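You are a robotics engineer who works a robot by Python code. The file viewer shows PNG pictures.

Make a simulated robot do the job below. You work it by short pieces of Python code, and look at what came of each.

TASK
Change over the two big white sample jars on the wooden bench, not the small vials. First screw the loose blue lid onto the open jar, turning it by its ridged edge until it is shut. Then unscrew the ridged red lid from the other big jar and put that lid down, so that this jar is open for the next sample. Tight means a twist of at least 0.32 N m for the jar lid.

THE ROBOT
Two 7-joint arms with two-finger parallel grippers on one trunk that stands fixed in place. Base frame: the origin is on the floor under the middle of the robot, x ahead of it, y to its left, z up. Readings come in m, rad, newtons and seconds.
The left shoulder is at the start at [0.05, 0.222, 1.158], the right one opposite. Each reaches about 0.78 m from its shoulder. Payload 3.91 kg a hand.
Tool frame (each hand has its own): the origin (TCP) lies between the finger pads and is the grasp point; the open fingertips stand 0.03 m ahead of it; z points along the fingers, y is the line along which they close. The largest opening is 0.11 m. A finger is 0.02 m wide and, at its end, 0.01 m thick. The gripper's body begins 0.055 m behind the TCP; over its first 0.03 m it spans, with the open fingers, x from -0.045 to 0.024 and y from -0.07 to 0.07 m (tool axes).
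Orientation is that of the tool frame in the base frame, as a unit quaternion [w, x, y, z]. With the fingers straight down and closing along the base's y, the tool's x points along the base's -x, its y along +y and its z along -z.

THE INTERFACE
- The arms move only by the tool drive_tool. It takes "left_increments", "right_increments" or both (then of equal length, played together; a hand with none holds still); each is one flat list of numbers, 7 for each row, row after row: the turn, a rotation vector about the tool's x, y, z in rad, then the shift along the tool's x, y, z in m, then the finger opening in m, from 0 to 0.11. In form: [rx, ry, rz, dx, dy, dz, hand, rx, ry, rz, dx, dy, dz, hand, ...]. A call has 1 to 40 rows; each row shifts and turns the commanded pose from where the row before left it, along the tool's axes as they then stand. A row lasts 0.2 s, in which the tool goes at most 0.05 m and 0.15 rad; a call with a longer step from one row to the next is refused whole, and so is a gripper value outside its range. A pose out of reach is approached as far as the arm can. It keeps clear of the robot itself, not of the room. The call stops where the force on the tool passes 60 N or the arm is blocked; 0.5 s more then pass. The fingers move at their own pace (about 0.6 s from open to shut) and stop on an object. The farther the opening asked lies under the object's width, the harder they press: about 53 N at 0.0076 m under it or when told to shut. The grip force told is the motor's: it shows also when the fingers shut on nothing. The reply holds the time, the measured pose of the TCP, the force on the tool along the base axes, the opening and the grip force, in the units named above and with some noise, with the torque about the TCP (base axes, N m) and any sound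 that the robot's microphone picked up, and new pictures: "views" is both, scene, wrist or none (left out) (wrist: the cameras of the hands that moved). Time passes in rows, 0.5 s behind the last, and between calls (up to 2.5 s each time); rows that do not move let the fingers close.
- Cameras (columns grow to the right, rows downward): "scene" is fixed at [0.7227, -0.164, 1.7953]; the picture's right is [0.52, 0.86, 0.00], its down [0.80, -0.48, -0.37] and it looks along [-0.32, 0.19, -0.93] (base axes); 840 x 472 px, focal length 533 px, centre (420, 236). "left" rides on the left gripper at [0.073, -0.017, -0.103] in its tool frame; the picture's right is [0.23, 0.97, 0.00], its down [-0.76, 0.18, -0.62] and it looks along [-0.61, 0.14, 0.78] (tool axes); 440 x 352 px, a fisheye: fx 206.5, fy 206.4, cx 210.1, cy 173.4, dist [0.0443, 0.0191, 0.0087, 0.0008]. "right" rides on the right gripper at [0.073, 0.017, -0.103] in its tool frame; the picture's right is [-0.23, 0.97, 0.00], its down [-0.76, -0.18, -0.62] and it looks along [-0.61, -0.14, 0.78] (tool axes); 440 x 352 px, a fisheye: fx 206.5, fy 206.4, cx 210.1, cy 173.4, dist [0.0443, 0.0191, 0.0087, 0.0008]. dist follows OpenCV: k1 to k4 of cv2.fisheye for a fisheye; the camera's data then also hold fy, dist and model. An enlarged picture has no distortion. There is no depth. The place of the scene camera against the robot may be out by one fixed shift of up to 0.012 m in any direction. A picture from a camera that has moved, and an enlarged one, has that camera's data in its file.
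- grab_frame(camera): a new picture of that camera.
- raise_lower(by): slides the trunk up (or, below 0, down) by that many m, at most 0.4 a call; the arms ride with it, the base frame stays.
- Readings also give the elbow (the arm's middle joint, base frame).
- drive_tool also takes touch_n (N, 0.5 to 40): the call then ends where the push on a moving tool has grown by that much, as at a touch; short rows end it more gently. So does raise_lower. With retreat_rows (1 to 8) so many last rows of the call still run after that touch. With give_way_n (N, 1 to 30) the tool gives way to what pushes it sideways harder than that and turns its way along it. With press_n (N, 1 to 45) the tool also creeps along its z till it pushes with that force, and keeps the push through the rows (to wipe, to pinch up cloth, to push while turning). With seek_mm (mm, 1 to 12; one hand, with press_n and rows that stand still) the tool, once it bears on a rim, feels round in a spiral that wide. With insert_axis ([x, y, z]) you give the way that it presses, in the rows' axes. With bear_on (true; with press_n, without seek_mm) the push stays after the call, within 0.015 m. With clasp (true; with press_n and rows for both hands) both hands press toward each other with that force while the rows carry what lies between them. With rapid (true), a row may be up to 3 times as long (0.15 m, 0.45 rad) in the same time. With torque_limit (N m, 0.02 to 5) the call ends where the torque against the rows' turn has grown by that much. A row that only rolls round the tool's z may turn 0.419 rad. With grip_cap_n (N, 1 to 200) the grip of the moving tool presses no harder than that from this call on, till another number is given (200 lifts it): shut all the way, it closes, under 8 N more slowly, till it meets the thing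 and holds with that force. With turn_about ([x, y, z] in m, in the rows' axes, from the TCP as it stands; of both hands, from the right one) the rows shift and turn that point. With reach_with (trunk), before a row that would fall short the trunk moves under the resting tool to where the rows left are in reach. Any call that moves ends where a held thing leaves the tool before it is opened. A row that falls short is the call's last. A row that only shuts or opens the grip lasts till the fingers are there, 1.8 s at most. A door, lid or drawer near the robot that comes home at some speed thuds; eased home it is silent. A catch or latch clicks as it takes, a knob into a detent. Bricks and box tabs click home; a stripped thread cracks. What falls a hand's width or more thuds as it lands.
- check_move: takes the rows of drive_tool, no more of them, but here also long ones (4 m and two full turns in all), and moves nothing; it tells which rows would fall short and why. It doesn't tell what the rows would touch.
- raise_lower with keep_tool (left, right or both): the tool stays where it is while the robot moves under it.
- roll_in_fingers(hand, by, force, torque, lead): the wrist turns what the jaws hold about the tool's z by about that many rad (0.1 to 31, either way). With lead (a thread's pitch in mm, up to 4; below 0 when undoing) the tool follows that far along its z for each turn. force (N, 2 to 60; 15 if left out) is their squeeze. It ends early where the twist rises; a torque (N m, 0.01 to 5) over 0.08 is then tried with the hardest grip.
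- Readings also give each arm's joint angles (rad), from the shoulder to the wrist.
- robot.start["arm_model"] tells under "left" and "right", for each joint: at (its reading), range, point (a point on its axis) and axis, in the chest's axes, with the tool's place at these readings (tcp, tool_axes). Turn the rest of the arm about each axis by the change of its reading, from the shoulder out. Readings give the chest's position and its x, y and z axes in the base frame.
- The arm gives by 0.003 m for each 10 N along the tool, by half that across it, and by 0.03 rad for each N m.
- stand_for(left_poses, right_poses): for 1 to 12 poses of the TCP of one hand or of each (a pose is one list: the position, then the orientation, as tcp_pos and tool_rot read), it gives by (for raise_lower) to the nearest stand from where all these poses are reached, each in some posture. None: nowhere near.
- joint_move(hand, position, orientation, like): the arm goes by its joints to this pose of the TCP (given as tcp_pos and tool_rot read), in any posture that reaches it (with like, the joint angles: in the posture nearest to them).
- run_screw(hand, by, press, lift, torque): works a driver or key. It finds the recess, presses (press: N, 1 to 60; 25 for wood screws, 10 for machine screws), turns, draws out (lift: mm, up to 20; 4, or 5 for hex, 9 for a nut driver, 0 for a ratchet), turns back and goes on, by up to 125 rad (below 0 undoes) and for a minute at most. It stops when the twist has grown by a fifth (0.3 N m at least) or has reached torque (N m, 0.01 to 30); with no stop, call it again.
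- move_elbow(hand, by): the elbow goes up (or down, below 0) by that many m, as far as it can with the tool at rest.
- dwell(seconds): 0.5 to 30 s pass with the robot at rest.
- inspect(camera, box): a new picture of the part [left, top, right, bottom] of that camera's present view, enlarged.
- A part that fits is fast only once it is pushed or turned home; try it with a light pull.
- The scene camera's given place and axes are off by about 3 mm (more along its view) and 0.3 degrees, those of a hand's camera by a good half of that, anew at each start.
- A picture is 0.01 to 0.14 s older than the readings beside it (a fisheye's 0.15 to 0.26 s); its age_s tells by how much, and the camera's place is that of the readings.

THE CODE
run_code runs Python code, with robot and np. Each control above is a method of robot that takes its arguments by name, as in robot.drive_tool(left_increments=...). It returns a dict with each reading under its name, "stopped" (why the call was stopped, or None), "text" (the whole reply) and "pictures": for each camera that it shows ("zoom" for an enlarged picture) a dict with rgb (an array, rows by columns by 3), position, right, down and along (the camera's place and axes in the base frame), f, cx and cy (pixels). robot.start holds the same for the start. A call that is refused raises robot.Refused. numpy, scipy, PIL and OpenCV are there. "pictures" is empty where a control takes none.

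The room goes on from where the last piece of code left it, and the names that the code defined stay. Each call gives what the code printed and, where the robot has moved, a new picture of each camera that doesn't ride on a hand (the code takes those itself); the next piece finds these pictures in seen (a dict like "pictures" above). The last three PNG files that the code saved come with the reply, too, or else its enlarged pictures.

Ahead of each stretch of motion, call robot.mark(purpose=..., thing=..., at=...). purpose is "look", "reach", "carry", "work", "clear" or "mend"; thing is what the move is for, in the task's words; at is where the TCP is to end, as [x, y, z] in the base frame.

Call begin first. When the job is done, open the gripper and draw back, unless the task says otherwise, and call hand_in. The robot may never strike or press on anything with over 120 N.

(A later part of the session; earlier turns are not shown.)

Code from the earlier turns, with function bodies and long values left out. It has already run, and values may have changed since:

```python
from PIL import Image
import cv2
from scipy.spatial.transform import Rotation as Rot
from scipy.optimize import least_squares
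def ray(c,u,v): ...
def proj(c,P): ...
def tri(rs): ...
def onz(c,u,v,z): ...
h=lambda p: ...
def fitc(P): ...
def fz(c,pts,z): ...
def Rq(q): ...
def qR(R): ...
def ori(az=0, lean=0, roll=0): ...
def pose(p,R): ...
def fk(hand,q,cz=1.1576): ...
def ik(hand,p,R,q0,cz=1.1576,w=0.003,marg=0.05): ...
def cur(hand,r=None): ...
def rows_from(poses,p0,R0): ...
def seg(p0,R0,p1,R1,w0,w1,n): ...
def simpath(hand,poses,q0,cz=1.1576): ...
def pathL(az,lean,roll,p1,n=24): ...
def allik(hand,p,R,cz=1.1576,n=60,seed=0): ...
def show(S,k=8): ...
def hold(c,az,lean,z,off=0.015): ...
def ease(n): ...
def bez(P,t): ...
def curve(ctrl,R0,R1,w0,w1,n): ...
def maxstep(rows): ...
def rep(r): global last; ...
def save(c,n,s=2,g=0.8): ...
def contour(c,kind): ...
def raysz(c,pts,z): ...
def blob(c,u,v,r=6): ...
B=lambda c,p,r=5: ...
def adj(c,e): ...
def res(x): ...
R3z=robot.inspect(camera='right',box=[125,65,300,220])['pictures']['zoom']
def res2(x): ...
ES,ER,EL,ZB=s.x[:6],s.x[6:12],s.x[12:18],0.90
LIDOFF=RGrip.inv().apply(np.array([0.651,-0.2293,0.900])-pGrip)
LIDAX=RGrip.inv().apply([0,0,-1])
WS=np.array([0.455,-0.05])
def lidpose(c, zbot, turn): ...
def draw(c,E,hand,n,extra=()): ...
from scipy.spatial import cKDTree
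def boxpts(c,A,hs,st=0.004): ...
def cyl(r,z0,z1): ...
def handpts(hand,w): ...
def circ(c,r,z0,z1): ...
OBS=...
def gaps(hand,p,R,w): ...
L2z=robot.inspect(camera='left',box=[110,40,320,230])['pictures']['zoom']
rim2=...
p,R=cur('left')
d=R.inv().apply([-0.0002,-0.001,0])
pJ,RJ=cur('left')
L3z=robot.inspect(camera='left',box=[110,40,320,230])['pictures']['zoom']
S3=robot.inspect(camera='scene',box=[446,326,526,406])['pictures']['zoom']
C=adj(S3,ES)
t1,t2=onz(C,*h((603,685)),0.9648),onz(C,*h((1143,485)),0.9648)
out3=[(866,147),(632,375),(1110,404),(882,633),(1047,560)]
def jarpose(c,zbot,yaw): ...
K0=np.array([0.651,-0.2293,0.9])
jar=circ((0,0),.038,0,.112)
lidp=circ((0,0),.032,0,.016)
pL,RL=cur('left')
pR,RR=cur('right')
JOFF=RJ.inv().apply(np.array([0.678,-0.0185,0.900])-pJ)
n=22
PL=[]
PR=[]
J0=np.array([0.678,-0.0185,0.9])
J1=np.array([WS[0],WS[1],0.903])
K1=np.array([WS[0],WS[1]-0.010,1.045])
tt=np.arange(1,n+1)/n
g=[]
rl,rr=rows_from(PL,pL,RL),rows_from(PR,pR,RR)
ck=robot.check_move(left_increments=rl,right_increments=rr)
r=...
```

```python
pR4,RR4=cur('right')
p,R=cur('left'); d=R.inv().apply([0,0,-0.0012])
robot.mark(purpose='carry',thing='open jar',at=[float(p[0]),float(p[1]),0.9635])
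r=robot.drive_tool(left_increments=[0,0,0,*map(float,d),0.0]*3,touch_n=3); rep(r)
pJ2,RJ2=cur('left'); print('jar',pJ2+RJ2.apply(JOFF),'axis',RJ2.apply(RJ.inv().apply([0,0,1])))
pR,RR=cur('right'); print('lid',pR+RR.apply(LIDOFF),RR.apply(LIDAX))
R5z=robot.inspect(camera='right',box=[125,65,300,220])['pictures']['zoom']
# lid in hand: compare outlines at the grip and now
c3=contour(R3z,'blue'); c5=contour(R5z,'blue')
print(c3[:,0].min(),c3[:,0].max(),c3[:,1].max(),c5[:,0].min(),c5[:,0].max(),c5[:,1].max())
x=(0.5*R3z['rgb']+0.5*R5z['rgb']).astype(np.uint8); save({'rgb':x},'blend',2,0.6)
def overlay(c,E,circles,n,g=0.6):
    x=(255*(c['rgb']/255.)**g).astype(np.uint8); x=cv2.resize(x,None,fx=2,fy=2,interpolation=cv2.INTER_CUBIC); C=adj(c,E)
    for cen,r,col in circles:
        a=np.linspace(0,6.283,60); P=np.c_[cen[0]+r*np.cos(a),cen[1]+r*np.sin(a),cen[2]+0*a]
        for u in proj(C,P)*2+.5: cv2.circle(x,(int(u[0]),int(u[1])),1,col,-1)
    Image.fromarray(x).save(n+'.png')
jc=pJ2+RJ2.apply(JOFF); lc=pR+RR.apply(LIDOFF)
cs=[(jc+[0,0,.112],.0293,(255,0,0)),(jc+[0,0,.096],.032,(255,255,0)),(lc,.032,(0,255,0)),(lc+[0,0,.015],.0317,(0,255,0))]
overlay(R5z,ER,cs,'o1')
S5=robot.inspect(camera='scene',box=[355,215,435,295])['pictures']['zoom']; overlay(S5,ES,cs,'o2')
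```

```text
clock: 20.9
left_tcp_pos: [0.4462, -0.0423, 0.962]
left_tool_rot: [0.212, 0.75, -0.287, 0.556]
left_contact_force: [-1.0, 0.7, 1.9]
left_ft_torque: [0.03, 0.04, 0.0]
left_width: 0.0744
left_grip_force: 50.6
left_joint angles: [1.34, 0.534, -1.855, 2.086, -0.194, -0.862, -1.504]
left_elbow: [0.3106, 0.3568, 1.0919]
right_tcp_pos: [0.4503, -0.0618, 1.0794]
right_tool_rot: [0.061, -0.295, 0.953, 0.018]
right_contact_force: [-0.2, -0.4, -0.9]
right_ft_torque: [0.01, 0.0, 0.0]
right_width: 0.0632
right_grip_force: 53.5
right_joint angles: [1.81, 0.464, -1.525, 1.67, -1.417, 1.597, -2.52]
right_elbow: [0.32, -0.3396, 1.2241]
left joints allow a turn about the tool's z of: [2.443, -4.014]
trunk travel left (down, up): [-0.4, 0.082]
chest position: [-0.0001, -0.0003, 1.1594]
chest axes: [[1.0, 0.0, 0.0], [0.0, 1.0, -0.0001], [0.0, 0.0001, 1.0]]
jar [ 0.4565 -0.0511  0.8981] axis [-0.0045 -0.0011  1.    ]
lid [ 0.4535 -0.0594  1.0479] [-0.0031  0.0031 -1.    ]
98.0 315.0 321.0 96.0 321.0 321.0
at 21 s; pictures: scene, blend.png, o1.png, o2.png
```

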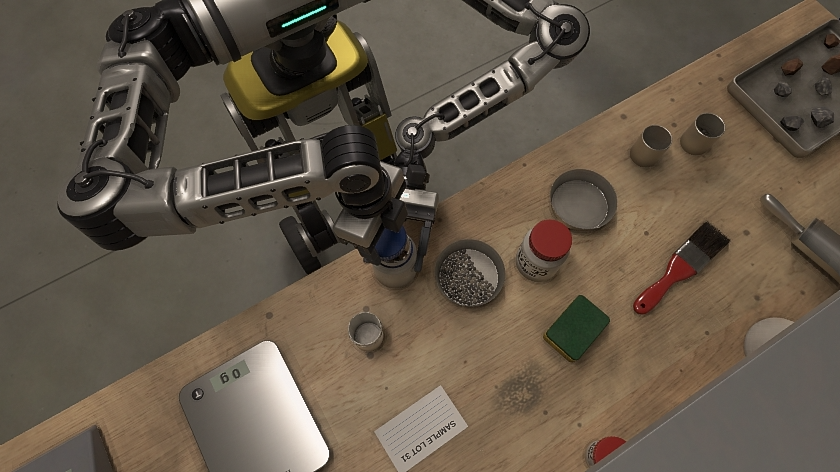

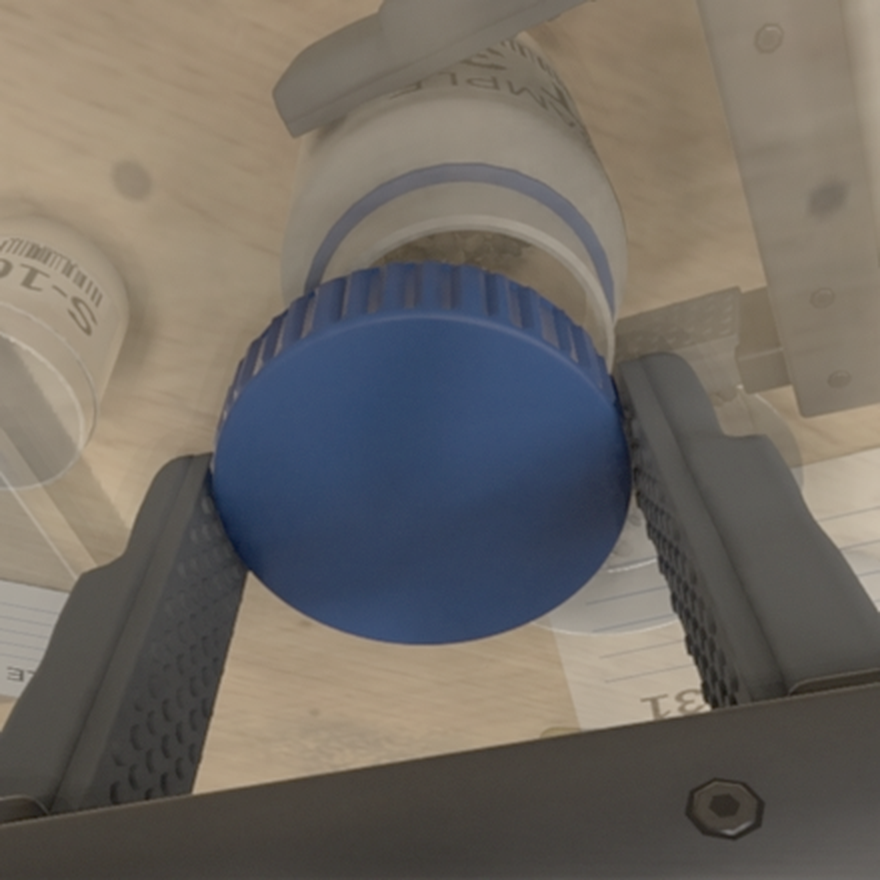

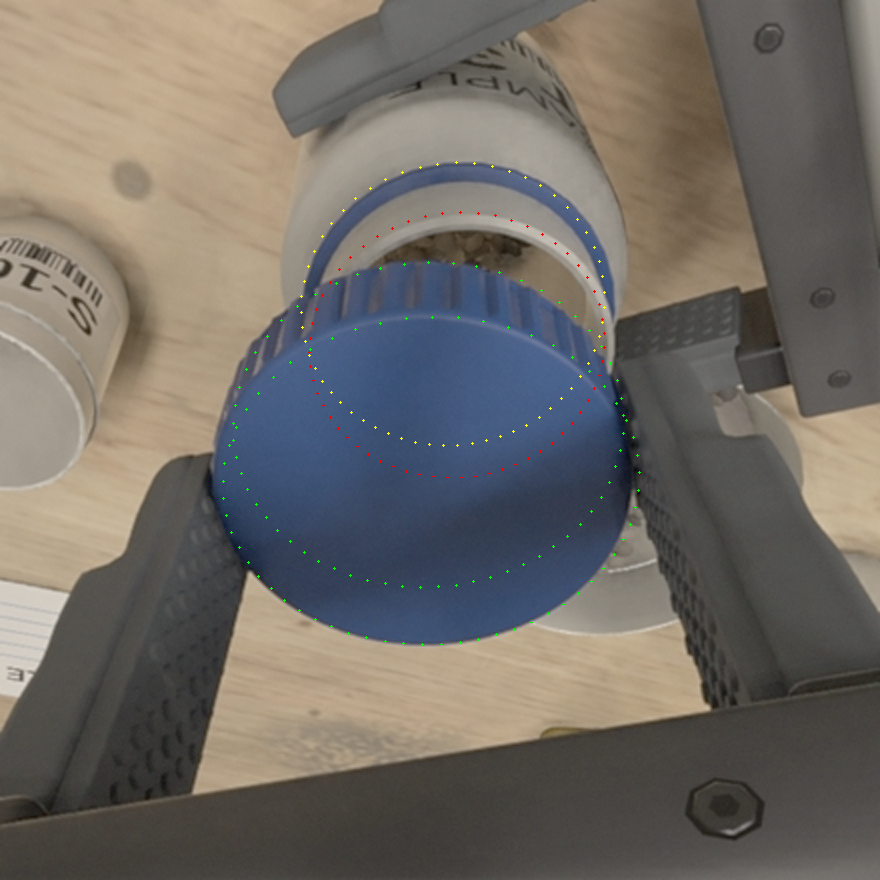

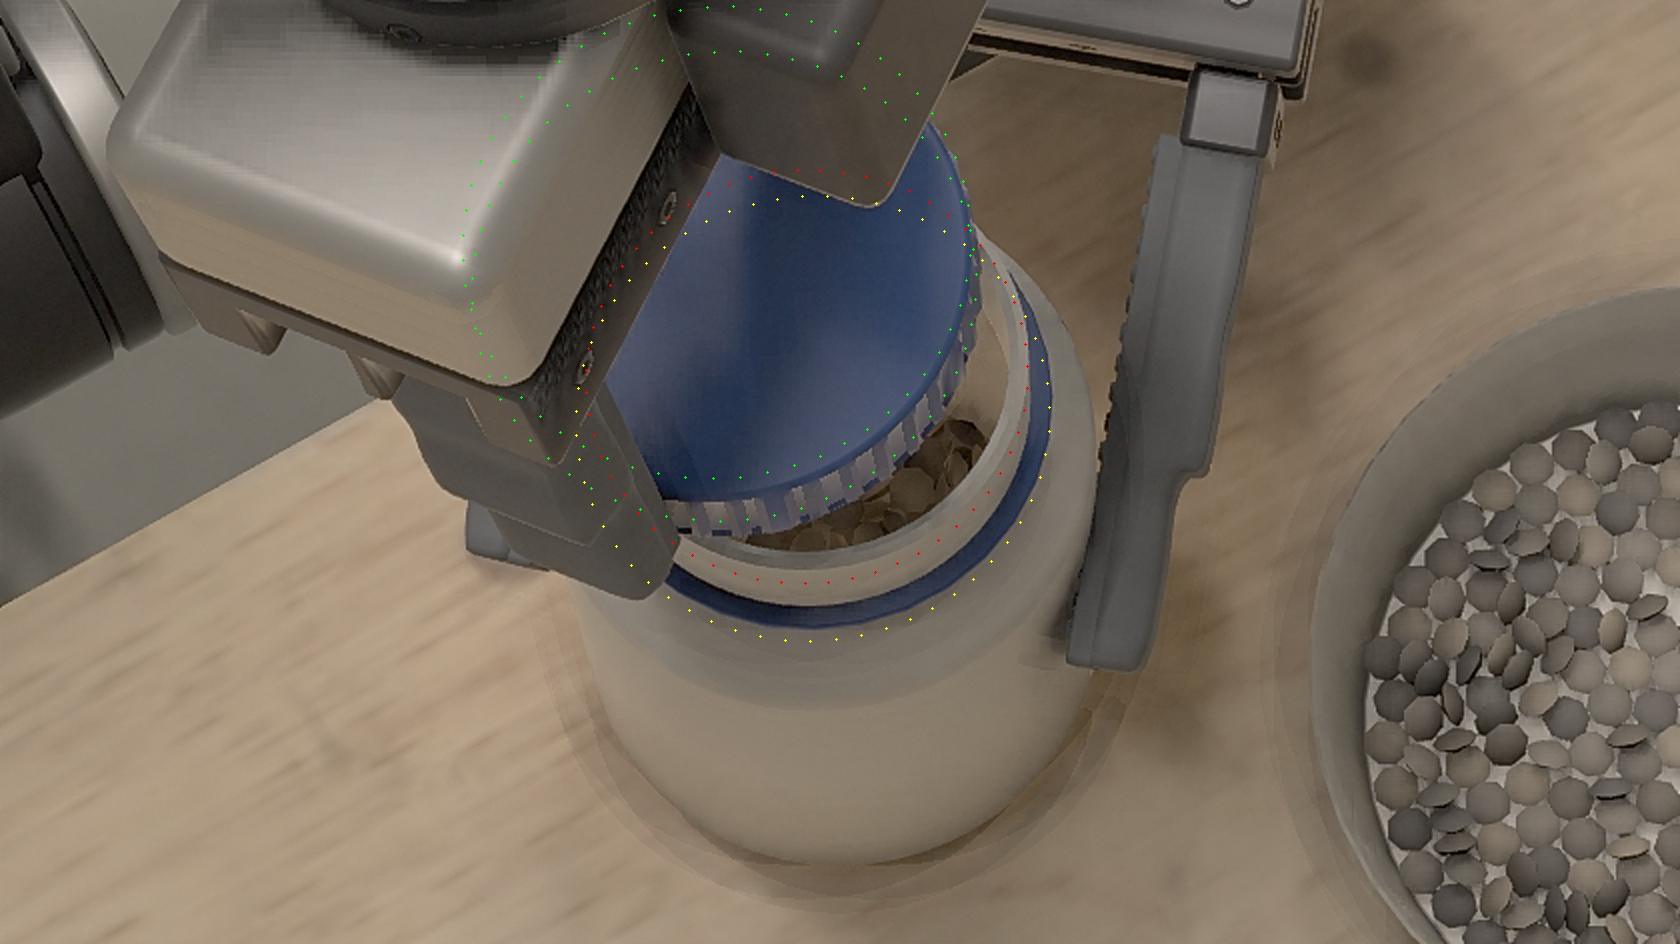

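```python
def cres(C,pts,cen,r):
    # distance (m) of each ray from the circle, in the circle's plane
    P=np.array([onz(C,*h(p),cen[2]) for p in pts]); return np.linalg.norm(P[:,:2]-cen[:2],axis=1)-r
Sj=[(740,561),(800,569),(860,563),(920,537),(975,487),(1012,425),(1028,360),(1015,300)]
Slt=[(930,122),(958,170),(972,230),(968,300),(940,375),(890,437),(820,482),(740,502),(670,500)]
Rjr=[(345,265),(400,228),(470,214),(540,230),(590,278),(612,340)]
c5t=c5[(c5[:,1]>235)][::12]; Rlt=[(2*u+.5,2*v+.5) for u,v in c5t]+[(415,314),(330,326),(510,326)]
Rlb=[(420,262),(340,276),(500,274),(280,313),(570,318)]
def f(x):
    jc,lc=x[:3],x[3:6]; es=ES.copy(); es[:3]+=x[6:9]; er=ER.copy(); er[:3]+=x[9:12]
    CS,CR=adj(S5,es),adj(R5z,er)
    return np.r_[cres(CS,Sj,jc,.0293),cres(CS,Slt,lc+[0,0,.015],.0316),cres(CR,Rjr,jc,.0293),cres(CR,Rlt,lc+[0,0,.015],.0315),cres(CR,Rlb,lc,.0321),
      x[6:9]*0.1,x[9:12]*0.15,(jc[2]-1.012)*0.3,(lc-(pR+RR.apply(LIDOFF)))*0.2]
s2=least_squares(f,np.r_[jc+[0,0,.114],lc,np.zeros(6)],x_scale=.002,loss='soft_l1',f_scale=0.0005); print(s2.x,'\nrel',s2.x[:3]-s2.x[3:6],'by readings',jc+[0,0,.112]-lc); print(s2.fun.round(4))
```

```text
[ 0.4544 -0.0511  1.0152  0.4538 -0.0601  1.0456 -0.0009 -0.0014  0.0017  0.0007 -0.0015  0.003 ] 
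rel [ 0.0006  0.0089 -0.0304] by readings [ 0.003   0.0083 -0.0378]
[-0.0002 -0.0001  0.0002  0.0001 -0.0003 -0.0002  0.0004 -0.0002  0.0005  0.0004 -0.     -0.0003 -0.0002  0.      0.0003  0.0003  0.0004 -0.0002 -0.0002
  0.      0.0003 -0.0004 -0.0002  0.0006  0.0007  0.0001  0.0013  0.0054  0.003  -0.0002  0.0035  0.0023 -0.0004 -0.0014 -0.0012 -0.001  -0.0009 -0.0005
 -0.0005 -0.0003 -0.0002  0.     -0.0002  0.0002  0.0003  0.0007  0.0005  0.0004  0.0005  0.0001 -0.0001  0.0001  0.0008  0.0004 -0.0006 -0.0005 -0.0004
 -0.0007 -0.0004 -0.0001 -0.0001  0.0002  0.0001 -0.0002  0.0004  0.001   0.0001 -0.0001 -0.0005]
at 21 s; pictures: none, as the robot has not moved
```

```python
pR,RR=cur('right')
TURN0=-0.6
Rt=lidpose(WS,1,TURN0)[1]
lc=pR+RR.apply(LIDOFF); tgt=lc+[0.0014,0.0087,-0.026]; pt=tgt-Rt.apply(LIDOFF)
ps=curve([pR,pt+[0,0,0.012],pt],RR,Rt,0,0,5)
robot.mark(purpose='carry',thing='blue lid',at=[float(pt[0]),float(pt[1]),1.035])
r=robot.drive_tool(right_increments=rows_from(ps,pR,RR)); rep(r); print(pt)
L6=robot.inspect(camera='left',box=[150,20,310,180])['pictures']['zoom']; save(L6,'L6',2,0.6)
R6=robot.inspect(camera='right',box=[145,75,275,205])['pictures']['zoom']; save(R6,'R6',2,0.6)
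S6=robot.inspect(camera='scene',box=[355,215,435,295])['pictures']['zoom']; save(S6,'S6',2,0.6)
```

```text
clock: 22.4
left_tcp_pos: [0.4462, -0.0423, 0.9619]
left_tool_rot: [0.213, 0.751, -0.287, 0.556]
left_contact_force: [0.1, -0.4, 2.6]
left_ft_torque: [0.0, 0.07, 0.0]
left_width: 0.0744
left_grip_force: 50.5
left_joint angles: [1.342, 0.534, -1.854, 2.086, -0.194, -0.862, -1.503]
left_elbow: [0.3106, 0.3568, 1.0919]
right_tcp_pos: [0.4531, -0.0527, 1.0527]
right_tool_rot: [0.064, -0.294, 0.953, 0.016]
right_contact_force: [-0.7, -0.4, -0.3]
right_ft_torque: [-0.03, -0.04, -0.02]
right_width: 0.0632
right_grip_force: 52.6
right_joint angles: [1.785, 0.442, -1.574, 1.682, -1.454, 1.538, -2.498]
right_elbow: [0.3216, -0.3322, 1.2174]
right joints allow a turn about the tool's z of: [5.585, -0.349]
trunk travel left (down, up): [-0.4, 0.082]
chest position: [-0.001, 0.0008, 1.1583]
chest axes: [[1.0, 0.0, 0.0002], [0.0, 1.0, 0.0], [-0.0002, 0.0, 1.0]]
[ 0.4516 -0.053   1.0534]
at 22 s; pictures: scene, L6.png, R6.png, S6.png
```

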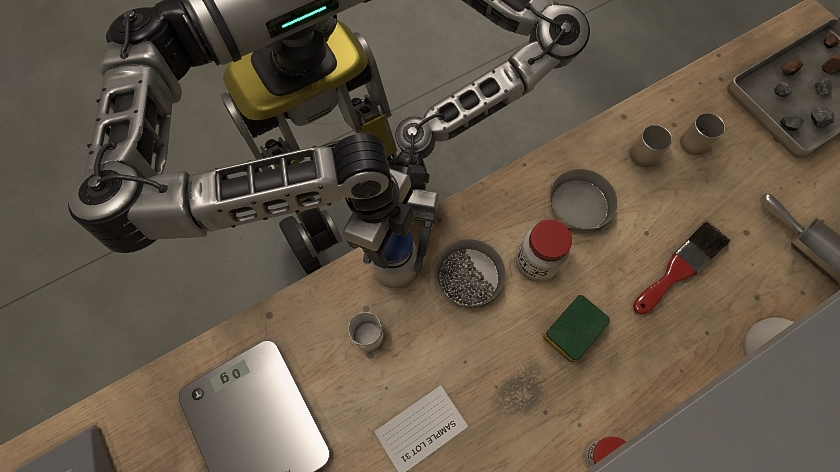

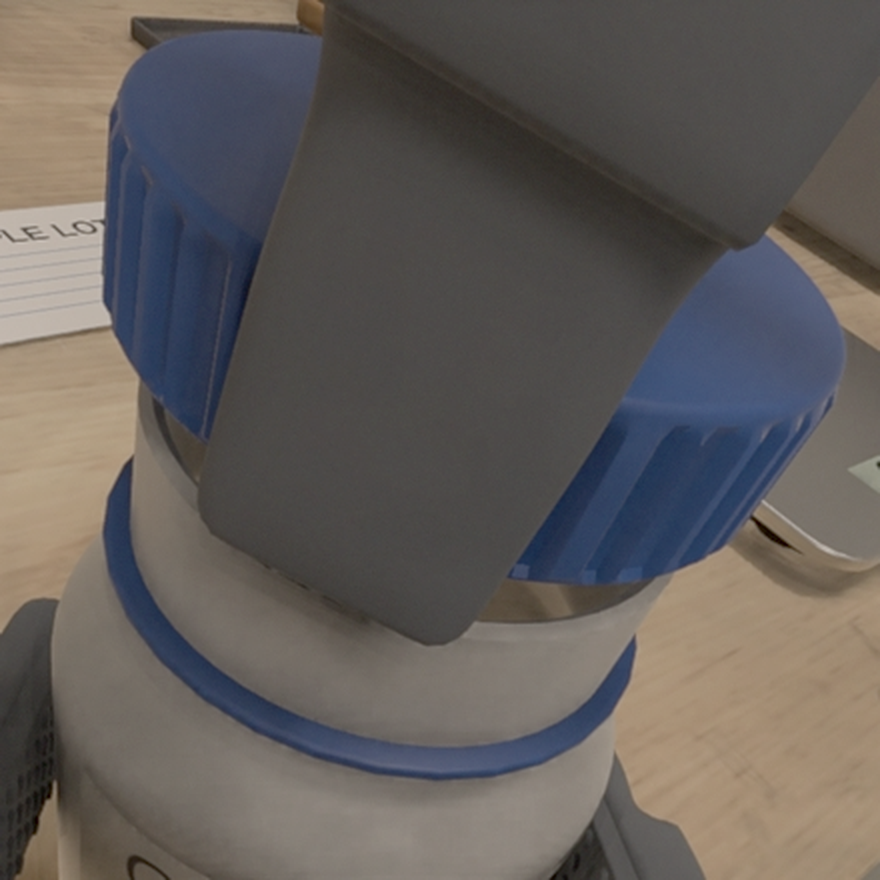

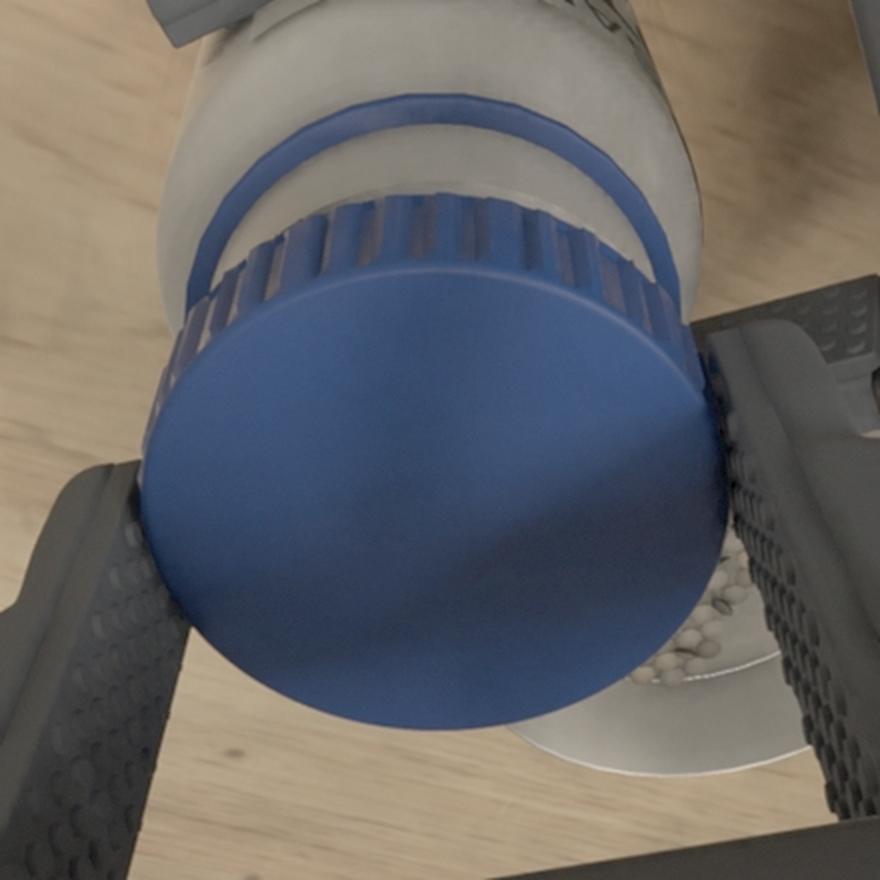

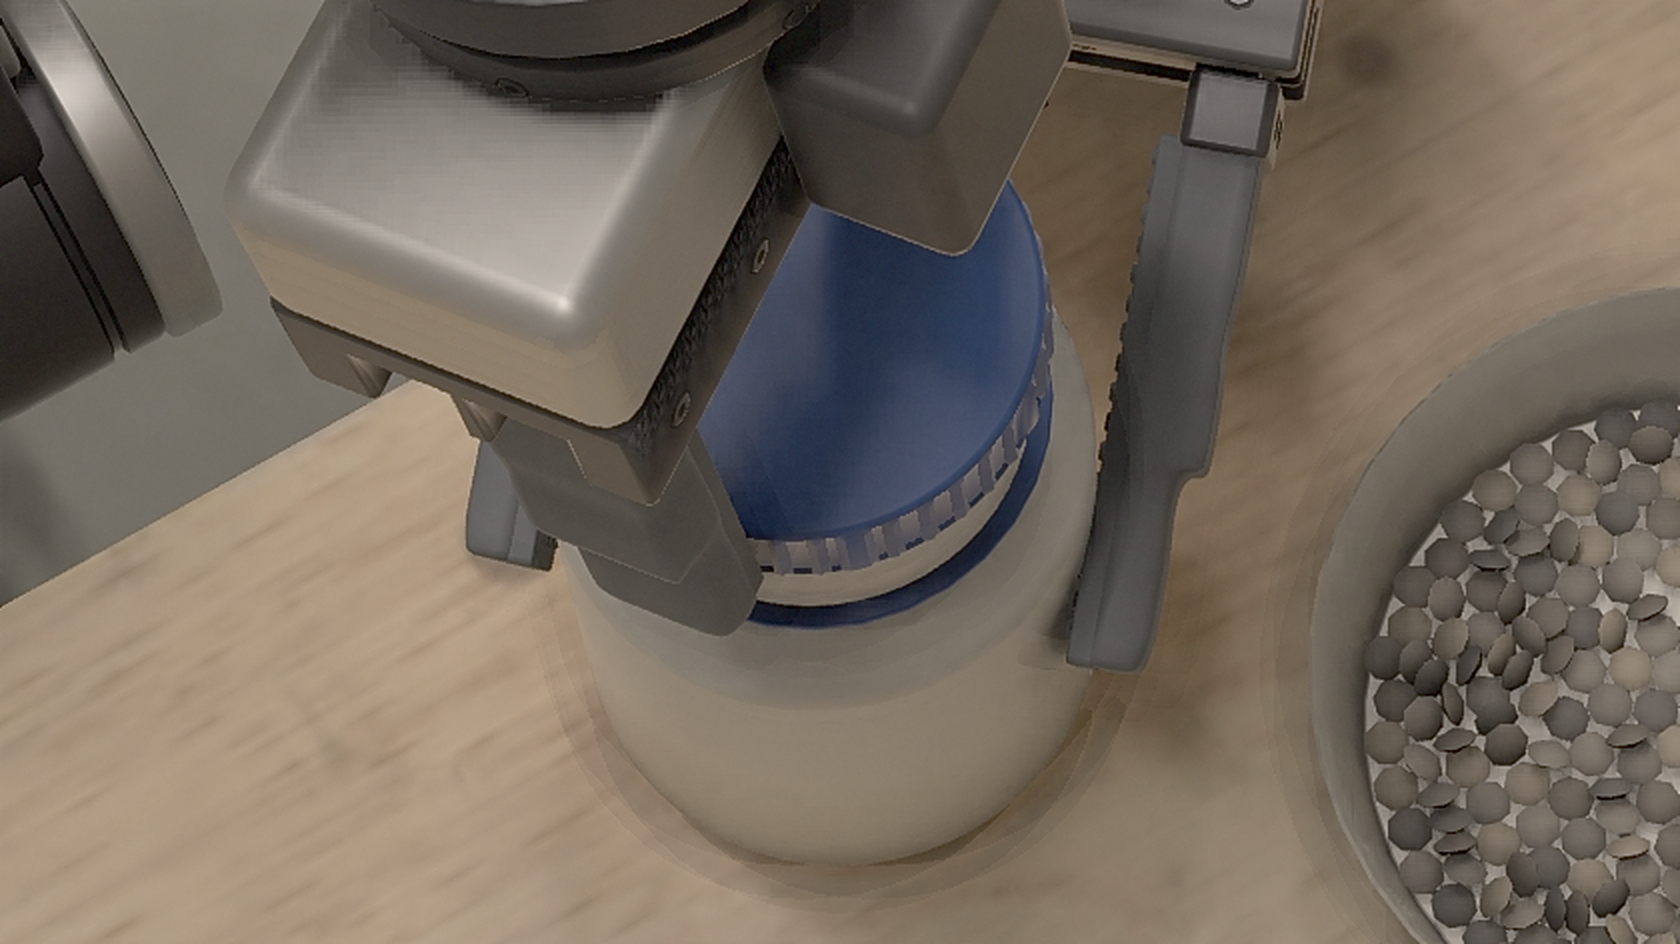

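```python
pR,RR=cur('right'); lc0=pR+RR.apply(LIDOFF)
def pres(C,pts,cen,r):
    # pixel distance from the projected circle, in m at the object
    a=np.linspace(0,2*np.pi,721); U=proj(C,np.c_[cen[0]+r*np.cos(a),cen[1]+r*np.sin(a),cen[2]+0*a]).astype(np.float32)
    sc_=np.dot(cen-C['position'],C['along'])/C['f']
    return np.array([cv2.pointPolygonTest(U*100,(float(h(p)[0]*100),float(h(p)[1]*100)),True)/100 for p in pts])*sc_
L_lt=[(120,88),(150,52),(210,31),(280,30),(765,236),(820,293),(845,350),(836,388),(790,413),(700,413),(630,402),(135,140),(200,207)]
L_lb=[(106,305),(140,378),(200,438),(520,580),(600,584),(670,573),(725,543)]
L_rim=[(139,410),(160,455),(195,502),(480,640),(560,637),(620,618),(662,585)]
L_ring=[(104,530),(115,595),(160,665),(240,727),(340,766),(440,780),(530,766),(600,725),(632,680)]
R_ring=[(187,305),(205,238),(260,160),(340,110),(430,93),(520,106),(600,152),(655,215),(679,290)]
R_lt=[(142,490),(165,395),(240,312),(340,272),(430,263),(520,275),(620,320),(700,400),(727,490),(700,600),(600,692),(440,730),(280,695),(190,625)]
R_lb=[(430,193),(340,206),(520,204),(240,266),(610,245),(188,315),(672,297)]
S_lt=[(1008,182),(1035,230),(1044,300),(1030,385),(990,452),(930,505),(860,535),(790,541)]
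S_ring=[(760,622),(820,628),(900,611),(960,575),(1015,515),(1045,450)]
def f(x):
    jc,lc=x[:3],x[3:6]; es=ES.copy(); es[:3]+=x[6:9]; er=ER.copy(); er[:3]+=x[9:12]; el=EL.copy(); el[:3]+=x[12:15]
    rr,zr,hl,rt,rb=x[15:20]
    CS,CR,CL=adj(S6,es),adj(R6,er),adj(L6,el); ring=jc+[0,0,-zr]; top=lc+[0,0,hl]
    return np.r_[pres(CS,Sj,jc,.0293),pres(CS,S_ring,ring,rr),pres(CS,S_lt,top,rt),pres(CR,R_ring,ring,rr),pres(CR,R_lt,top,rt),pres(CR,R_lb,lc,rb),
      pres(CL,L_lt,top,rt),pres(CL,L_lb,lc,rb),pres(CL,L_rim,jc,.0293),pres(CL,L_ring,ring,rr),
      x[6:9]*0.1,x[9:12]*0.15,x[12:15]*0.15,(jc[2]-1.013)*0.2,(lc-lc0)*0.1,(x[15:20]-[.032,.0165,.015,.0316,.0321])*0.5]
s2=least_squares(f,np.r_[0.455,-0.051,1.013,lc0,np.zeros(9),.032,.0165,.015,.0316,.0321],x_scale=.002,diff_step=None,jac=lambda x:np.array([(f(x+1e-4*e)-f(x-1e-4*e))/2e-4 for e in np.eye(len(x))]).T,loss='soft_l1',f_scale=0.0003,max_nfev=30)
print(s2.x,'\nrel',s2.x[:3]-s2.x[3:6],lc0); print((s2.fun*1000).round(1))
```

```text
[ 0.4553 -0.0509  1.0131  0.4561 -0.0516  1.0212 -0.0003 -0.     -0.0005 -0.0005  0.0002  0.0003 -0.0007  0.0007 -0.0004  0.0321  0.0167  0.0142  0.0323
  0.0325] 
rel [-0.0008  0.0007 -0.0081] [ 0.4565 -0.0504  1.0212]
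[-0.1 -0.1 -0.3 -0.1  0.3  0.3 -0.2  0.3  0.4  0.1  0.   0.2  0.1 -0.2 -0.  -0.3  0.1 -0.  -0.1 -0.3 -0.3  0.1 -0.3  0.1  0.1 -0.   0.   0.1  0.4  0.1  0.
  0.4 -0.5 -1.1 -0.7 -0.3  0.   0.4  0.2  0.1 -0.5 -0.6 -0.2  0.1  0.4 -0.  -0.  -0.   0.8 -0.1  0.1 -0.7  0.   0.  -0.1  0.   1.6  1.5  0.9 -0.2 -0.4  0.3
  0.6  0.7  1.3 -0.3  0.2  0.5 -0.1 -0.1 -0.1  0.1 -0.1  0.4  0.4 -0.4 -0.1  0.2  0.3 -0.1 -0.2 -0.4 -0.4 -0.1 -0.   0.1 -0.  -0.7 -0.  -0.  -0.  -0.1  0.
  0.  -0.1  0.1 -0.1  0.  -0.  -0.1 -0.   0.1  0.1 -0.4  0.3  0.2]
at 22 s; pictures: none, as the robot has not moved
```

```python
pR,RR=cur('right')
ps=[(pR+[-0.0008,0.0006,-0.004],RR,0)]+[(pR+[-0.0008,0.0006,-0.004-0.002*i],RR,0) for i in range(1,9)]
r=robot.drive_tool(right_increments=rows_from(ps,pR,RR),touch_n=5); rep(r)
p,R=cur('right'); print('lid',p+R.apply(LIDOFF))
L7=robot.inspect(camera='left',box=[150,20,310,180])['pictures']['zoom']; save(L7,'L7',2,0.6)
R7=robot.inspect(camera='right',box=[145,75,275,205])['pictures']['zoom']; save(R7,'R7',2,0.6)
```

```text
clock: 24.6
left_tcp_pos: [0.4457, -0.0425, 0.9623]
left_tool_rot: [0.212, 0.75, -0.289, 0.556]
left_contact_force: [0.2, -0.9, 2.5]
left_ft_torque: [0.06, -0.05, 0.0]
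left_width: 0.0744
left_grip_force: 50.7
left_joint angles: [1.346, 0.534, -1.855, 2.089, -0.188, -0.867, -1.508]
left_elbow: [0.3102, 0.3552, 1.0948]
right_tcp_pos: [0.4518, -0.0526, 1.036]
right_tool_rot: [0.064, -0.295, 0.953, 0.012]
right_contact_force: [0.4, 0.2, 1.0]
right_ft_torque: [-0.12, -0.06, -0.03]
right_width: 0.0632
right_grip_force: 53.4
right_joint angles: [1.759, 0.445, -1.592, 1.698, -1.484, 1.515, -2.485]
right_elbow: [0.3225, -0.3305, 1.2101]
right joints allow a turn about the tool's z of: [5.934, -0.524]
trunk travel left (down, up): [-0.401, 0.082]
chest position: [-0.0009, 0.0008, 1.1583]
chest axes: [[1.0, 0.0, 0.0001], [0.0, 1.0, 0.0], [-0.0001, 0.0, 1.0]]
stopped in row 9 (right hand): the force on the tool changed by as much as was asked; the commanded pose now lies on the row's line, as far along as the tool got
lid [ 0.4553 -0.0505  1.0045]
at 25 s; pictures: scene, L7.png, R7.png
```

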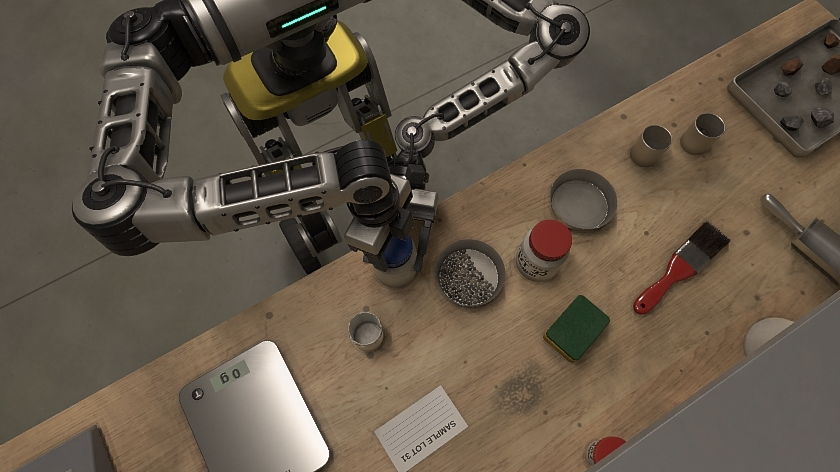

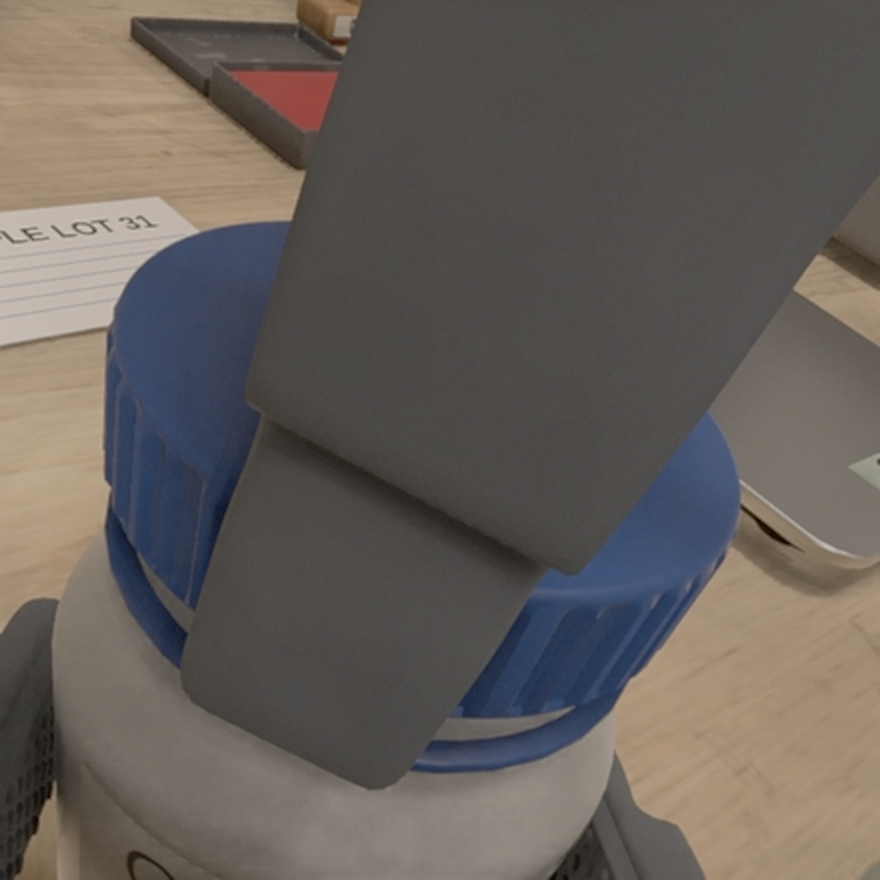

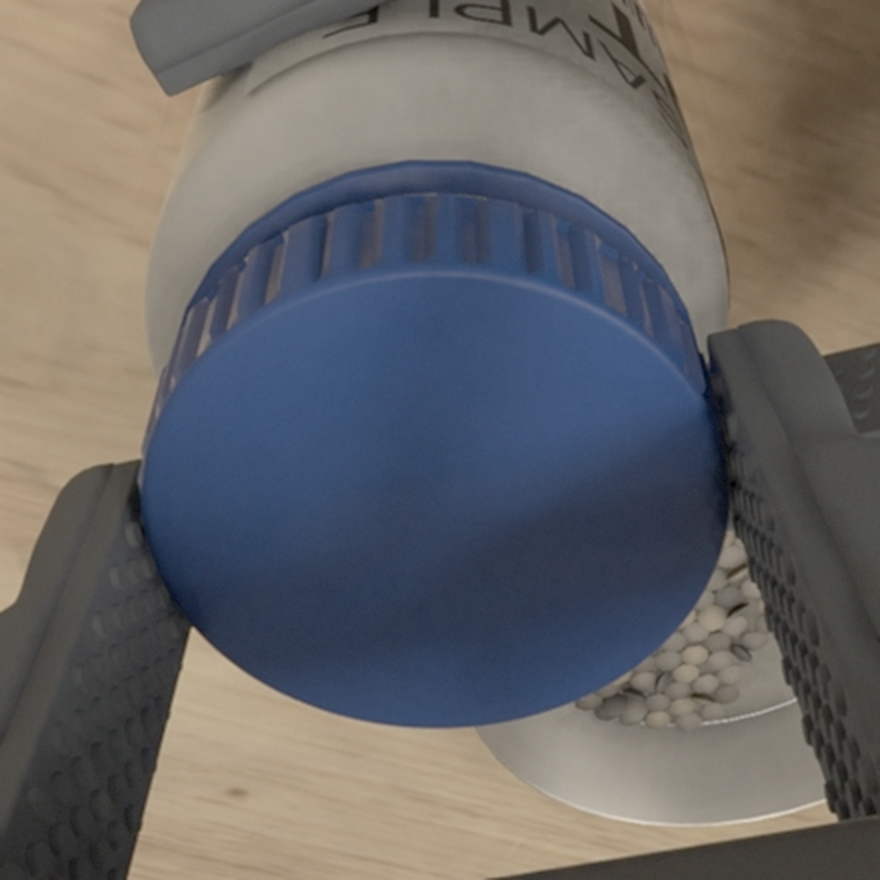

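```python
pR,RR=cur('right'); zSeat=(pR+RR.apply(LIDOFF))[2]
ax=RR.inv().apply([0,0,-1]); print(ax,LIDAX)
def turnrows(steps,ax,off,w=0.0):
    out=[]
    for a in steps:
        Q=Rot.from_rotvec(ax*a); out+=list(ax*a)+list(off-Q.apply(off))+[w]
    return [float(x) for x in out]
steps=[0.07,0.12]+[0.148]*29+[0.12]+[0.085]*8
rows=turnrows(steps,ax,LIDOFF); print(sum(steps))
ck=robot.check_move(right_increments=rows); print(ck['text'])
if 'every row' in ck['text']:
    robot.mark(purpose='work',thing='blue lid',at=[0.455,-0.051,1.033])
    r=robot.drive_tool(right_increments=rows,press_n=6,insert_axis=[float(x) for x in ax],torque_limit=0.18); rep(r)
    p,R=cur('right'); print('lid',p+R.apply(LIDOFF),R.apply(LIDAX),'turn',(R*RR.inv()).as_rotvec())
    L8=robot.inspect(camera='left',box=[150,20,310,180])['pictures']['zoom']; save(L8,'L8',2,0.6)
    R8=robot.inspect(camera='right',box=[145,75,275,205])['pictures']['zoom']; save(R8,'R8',2,0.6)
```

```text
[0.1291 0.0149 0.9915] [0.1277 0.006  0.9918]
5.282
every row is in reach
clock: 31.4
left_tcp_pos: [0.4465, -0.0418, 0.9622]
left_tool_rot: [0.214, 0.753, -0.282, 0.555]
left_contact_force: [-0.3, -0.3, -0.8]
left_ft_torque: [-0.02, 0.02, 0.29]
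left_width: 0.0744
left_grip_force: 50.6
left_joint angles: [1.34, 0.536, -1.85, 2.087, -0.187, -0.869, -1.499]
left_elbow: [0.307, 0.3566, 1.0919]
right_tcp_pos: [0.4588, -0.0525, 1.0339]
right_tool_rot: [-0.035, 0.948, -0.311, -0.061]
right_contact_force: [0.2, -0.5, 0.0]
right_ft_torque: [0.0, -0.05, -0.28]
right_width: 0.0632
right_grip_force: 52.5
right_joint angles: [1.845, 0.389, -1.749, 1.496, -1.182, 1.473, 1.703]
right_elbow: [0.323, -0.3171, 1.2335]
right joints allow a turn about the tool's z of: [1.745, -4.712]
trunk travel left (down, up): [-0.401, 0.082]
chest position: [-0.0008, 0.0008, 1.1582]
chest axes: [[1.0, 0.0, 0.0], [0.0, 1.0, 0.0], [0.0, 0.0, 1.0]]
stopped in row 32 (right hand): the torque grew by the amount asked; the commanded pose is now the measured one
lid [ 0.4558 -0.0494  1.0024] [ 0.0054  0.0238 -0.9997] turn [ 0.0095 -0.016   1.9064]
at 31 s; pictures: scene, L8.png, R8.png
```

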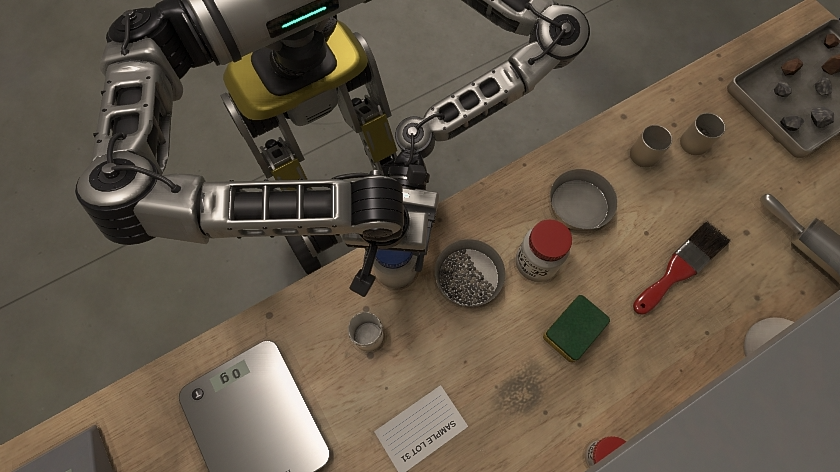

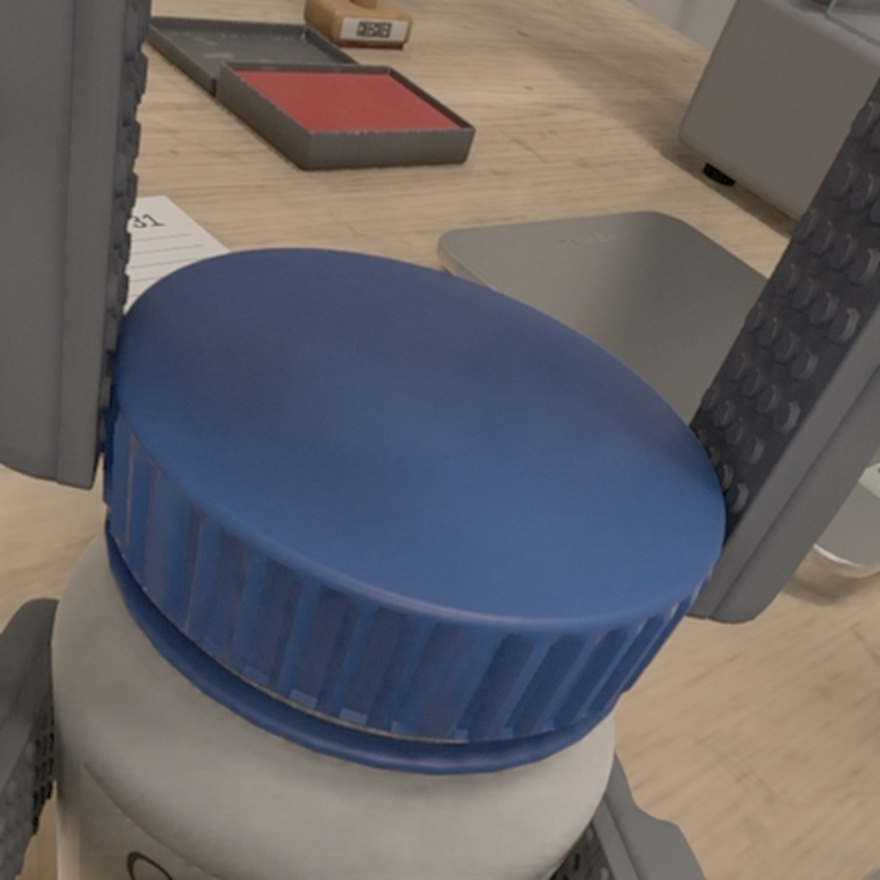

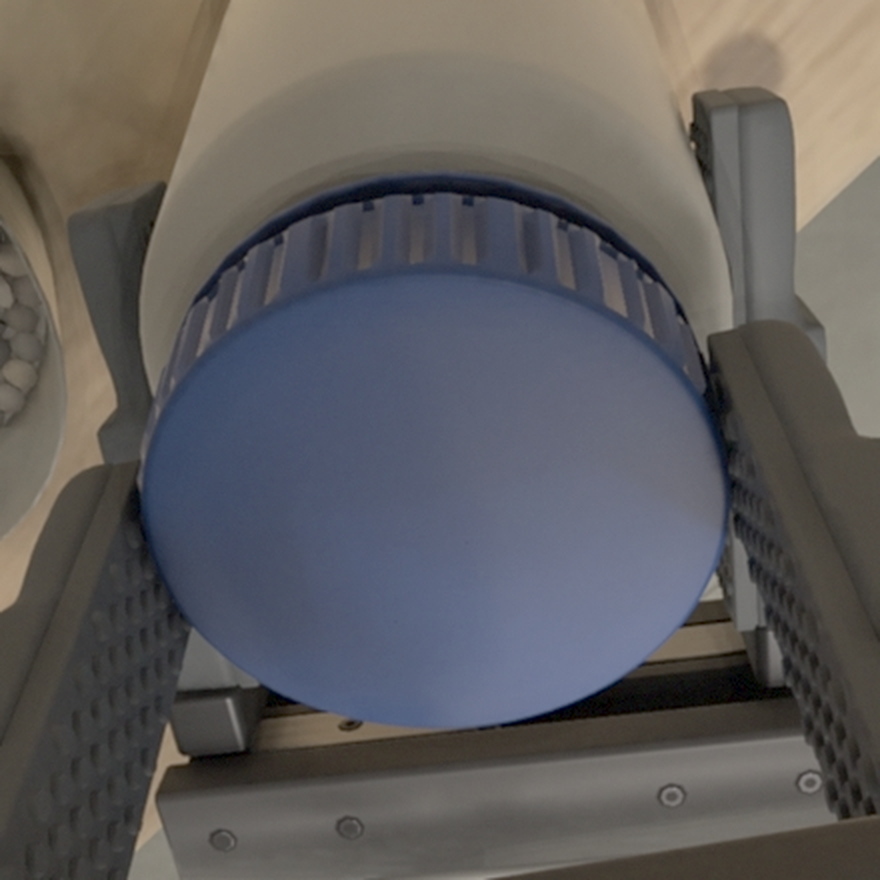

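```python
pR,RR=cur('right'); RRs=RR; RLs=cur('left')[1]
ax=RR.inv().apply([0,0,-1])
r=robot.drive_tool(right_increments=turnrows([0.012]*4+[0,0],ax,LIDOFF),torque_limit=0.85); rep(r)
print('turn',(cur('right')[1]*RRs.inv()).as_rotvec(),(cur('left')[1]*RLs.inv()).as_rotvec())
```

```text
clock: 32.8
left_tcp_pos: [0.4456, -0.0427, 0.9632]
left_tool_rot: [0.218, 0.751, -0.287, 0.554]
left_contact_force: [1.0, -0.5, -0.3]
left_mean force: [0.27, 0.28, -0.84]
left_ft_torque: [0.06, 0.05, -0.32]
left_width: 0.0744
left_grip_force: 49.6
left_joint angles: [1.344, 0.541, -1.852, 2.086, -0.19, -0.846, -1.501]
left_elbow: [0.3067, 0.3592, 1.0927]
right_tcp_pos: [0.4586, -0.0526, 1.0339]
right_tool_rot: [-0.035, 0.942, -0.328, -0.061]
right_contact_force: [-2.4, 0.9, 0.6]
right_mean force: [-0.43, 0.33, -0.12]
right_ft_torque: [0.04, 0.09, 0.31]
right_width: 0.0632
right_grip_force: 53.1
right_joint angles: [1.847, 0.393, -1.752, 1.503, -1.182, 1.466, 1.738]
right_elbow: [0.3207, -0.316, 1.2302]
right joints allow a turn about the tool's z of: [1.745, -4.712]
trunk travel left (down, up): [-0.401, 0.082]
chest position: [-0.0008, 0.0008, 1.1583]
chest axes: [[1.0, 0.0, 0.0], [0.0, 1.0, 0.0], [0.0, 0.0, 1.0]]
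turn [-0.0017  0.0019 -0.036 ] [-0.0008 -0.0006 -0.0135]
at 33 s; pictures: scene
```

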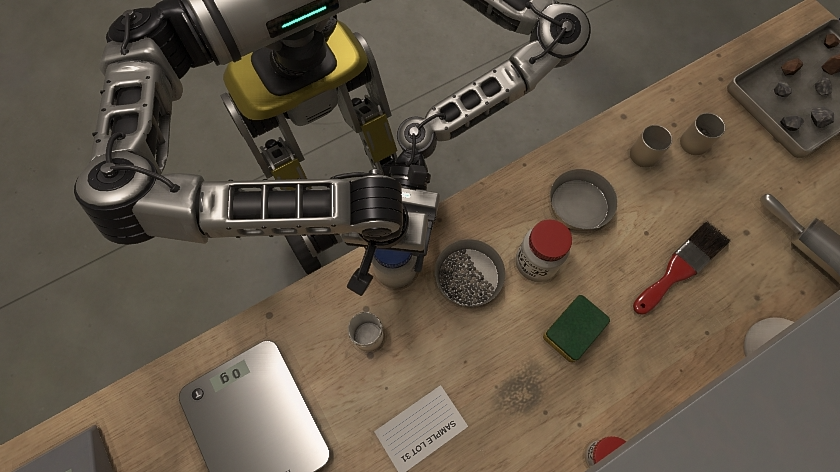

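```python
r=robot.drive_tool(right_increments=turnrows([0.012]*5+[0,0],ax,LIDOFF),torque_limit=0.35); rep(r)
print('turn',(cur('right')[1]*RRs.inv()).as_rotvec(),(cur('left')[1]*RLs.inv()).as_rotvec())
```

```text
clock: 34.2
left_tcp_pos: [0.4454, -0.043, 0.9631]
left_tool_rot: [0.215, 0.751, -0.285, 0.555]
left_contact_force: [-0.2, -0.4, -0.8]
left_mean force: [0.25, 0.11, -0.3]
left_ft_torque: [0.0, -0.02, -0.39]
left_width: 0.0744
left_grip_force: 50.1
left_joint angles: [1.34, 0.539, -1.852, 2.087, -0.19, -0.855, -1.501]
left_elbow: [0.3079, 0.3584, 1.0929]
right_tcp_pos: [0.458, -0.0526, 1.0333]
right_tool_rot: [-0.038, 0.932, -0.357, -0.058]
right_contact_force: [-0.2, 0.6, -0.5]
right_mean force: [0.1, 0.32, -0.1]
right_ft_torque: [0.0, 0.01, 0.41]
right_width: 0.0632
right_grip_force: 52.9
right_joint angles: [1.852, 0.4, -1.758, 1.513, -1.182, 1.454, 1.806]
right_elbow: [0.3249, -0.3183, 1.2338]
right joints allow a turn about the tool's z of: [1.571, -4.887]
trunk travel left (down, up): [-0.401, 0.082]
chest position: [-0.0008, 0.0008, 1.1583]
chest axes: [[1.0, 0.0, 0.0], [0.0, 1.0, 0.0], [0.0, 0.0, 1.0]]
turn [-0.0007 -0.0024 -0.0977] [ 0.001  -0.0029 -0.0068]
at 34 s; pictures: scene
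```

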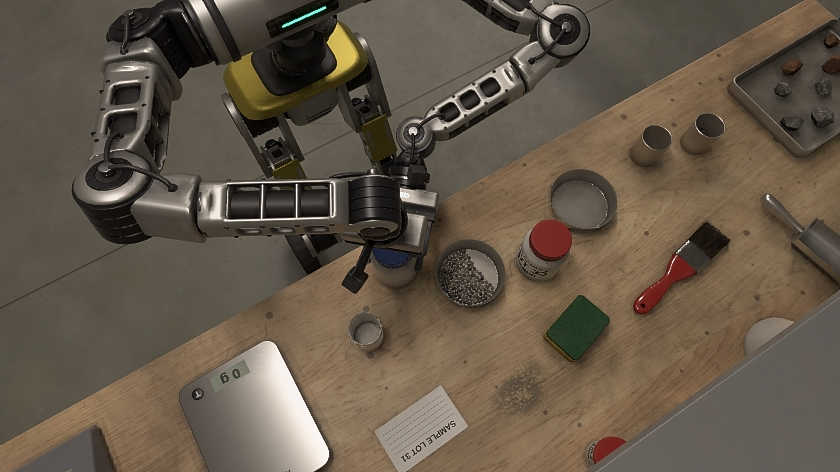

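```python
r=robot.drive_tool(right_increments=turnrows([0.018]*4+[0,0],ax,LIDOFF),torque_limit=0.3); rep(r)
print('turn',(cur('right')[1]*RRs.inv()).as_rotvec(),(cur('left')[1]*RLs.inv()).as_rotvec())
L9=robot.inspect(camera='left',box=[110,40,320,230])['pictures']['zoom']; save(L9,'L9')
p,R=cur('right'); print(p+R.apply(LIDOFF))
```

```text
clock: 35.5
left_tcp_pos: [0.4461, -0.0424, 0.963]
left_tool_rot: [0.216, 0.751, -0.287, 0.554]
left_contact_force: [0.2, -1.1, 0.3]
left_mean force: [-0.1, -0.96, -0.14]
left_ft_torque: [0.06, -0.01, -0.46]
left_width: 0.0744
left_grip_force: 50.3
left_joint angles: [1.342, 0.538, -1.852, 2.086, -0.19, -0.853, -1.503]
left_elbow: [0.3078, 0.3611, 1.0934]
right_tcp_pos: [0.458, -0.0546, 1.0329]
right_tool_rot: [-0.04, 0.917, -0.392, -0.057]
right_contact_force: [0.3, 1.1, -0.5]
right_mean force: [0.23, 1.36, -0.28]
right_ft_torque: [0.0, -0.03, 0.45]
right_width: 0.0632
right_grip_force: 52.7
right_joint angles: [1.857, 0.407, -1.763, 1.527, -1.183, 1.44, 1.88]
right_elbow: [0.3229, -0.3235, 1.2349]
right joints allow a turn about the tool's z of: [1.571, -4.887]
trunk travel left (down, up): [-0.401, 0.082]
chest position: [-0.0008, 0.0008, 1.1583]
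chest axes: [[1.0, 0.0, 0.0], [0.0, 1.0, 0.0], [0.0, 0.0, 1.0]]
turn [-0.0007 -0.0012 -0.174 ] [ 0.0022 -0.0017 -0.0113]
[ 0.4556 -0.051   1.0014]
at 36 s; pictures: scene, L9.png
```

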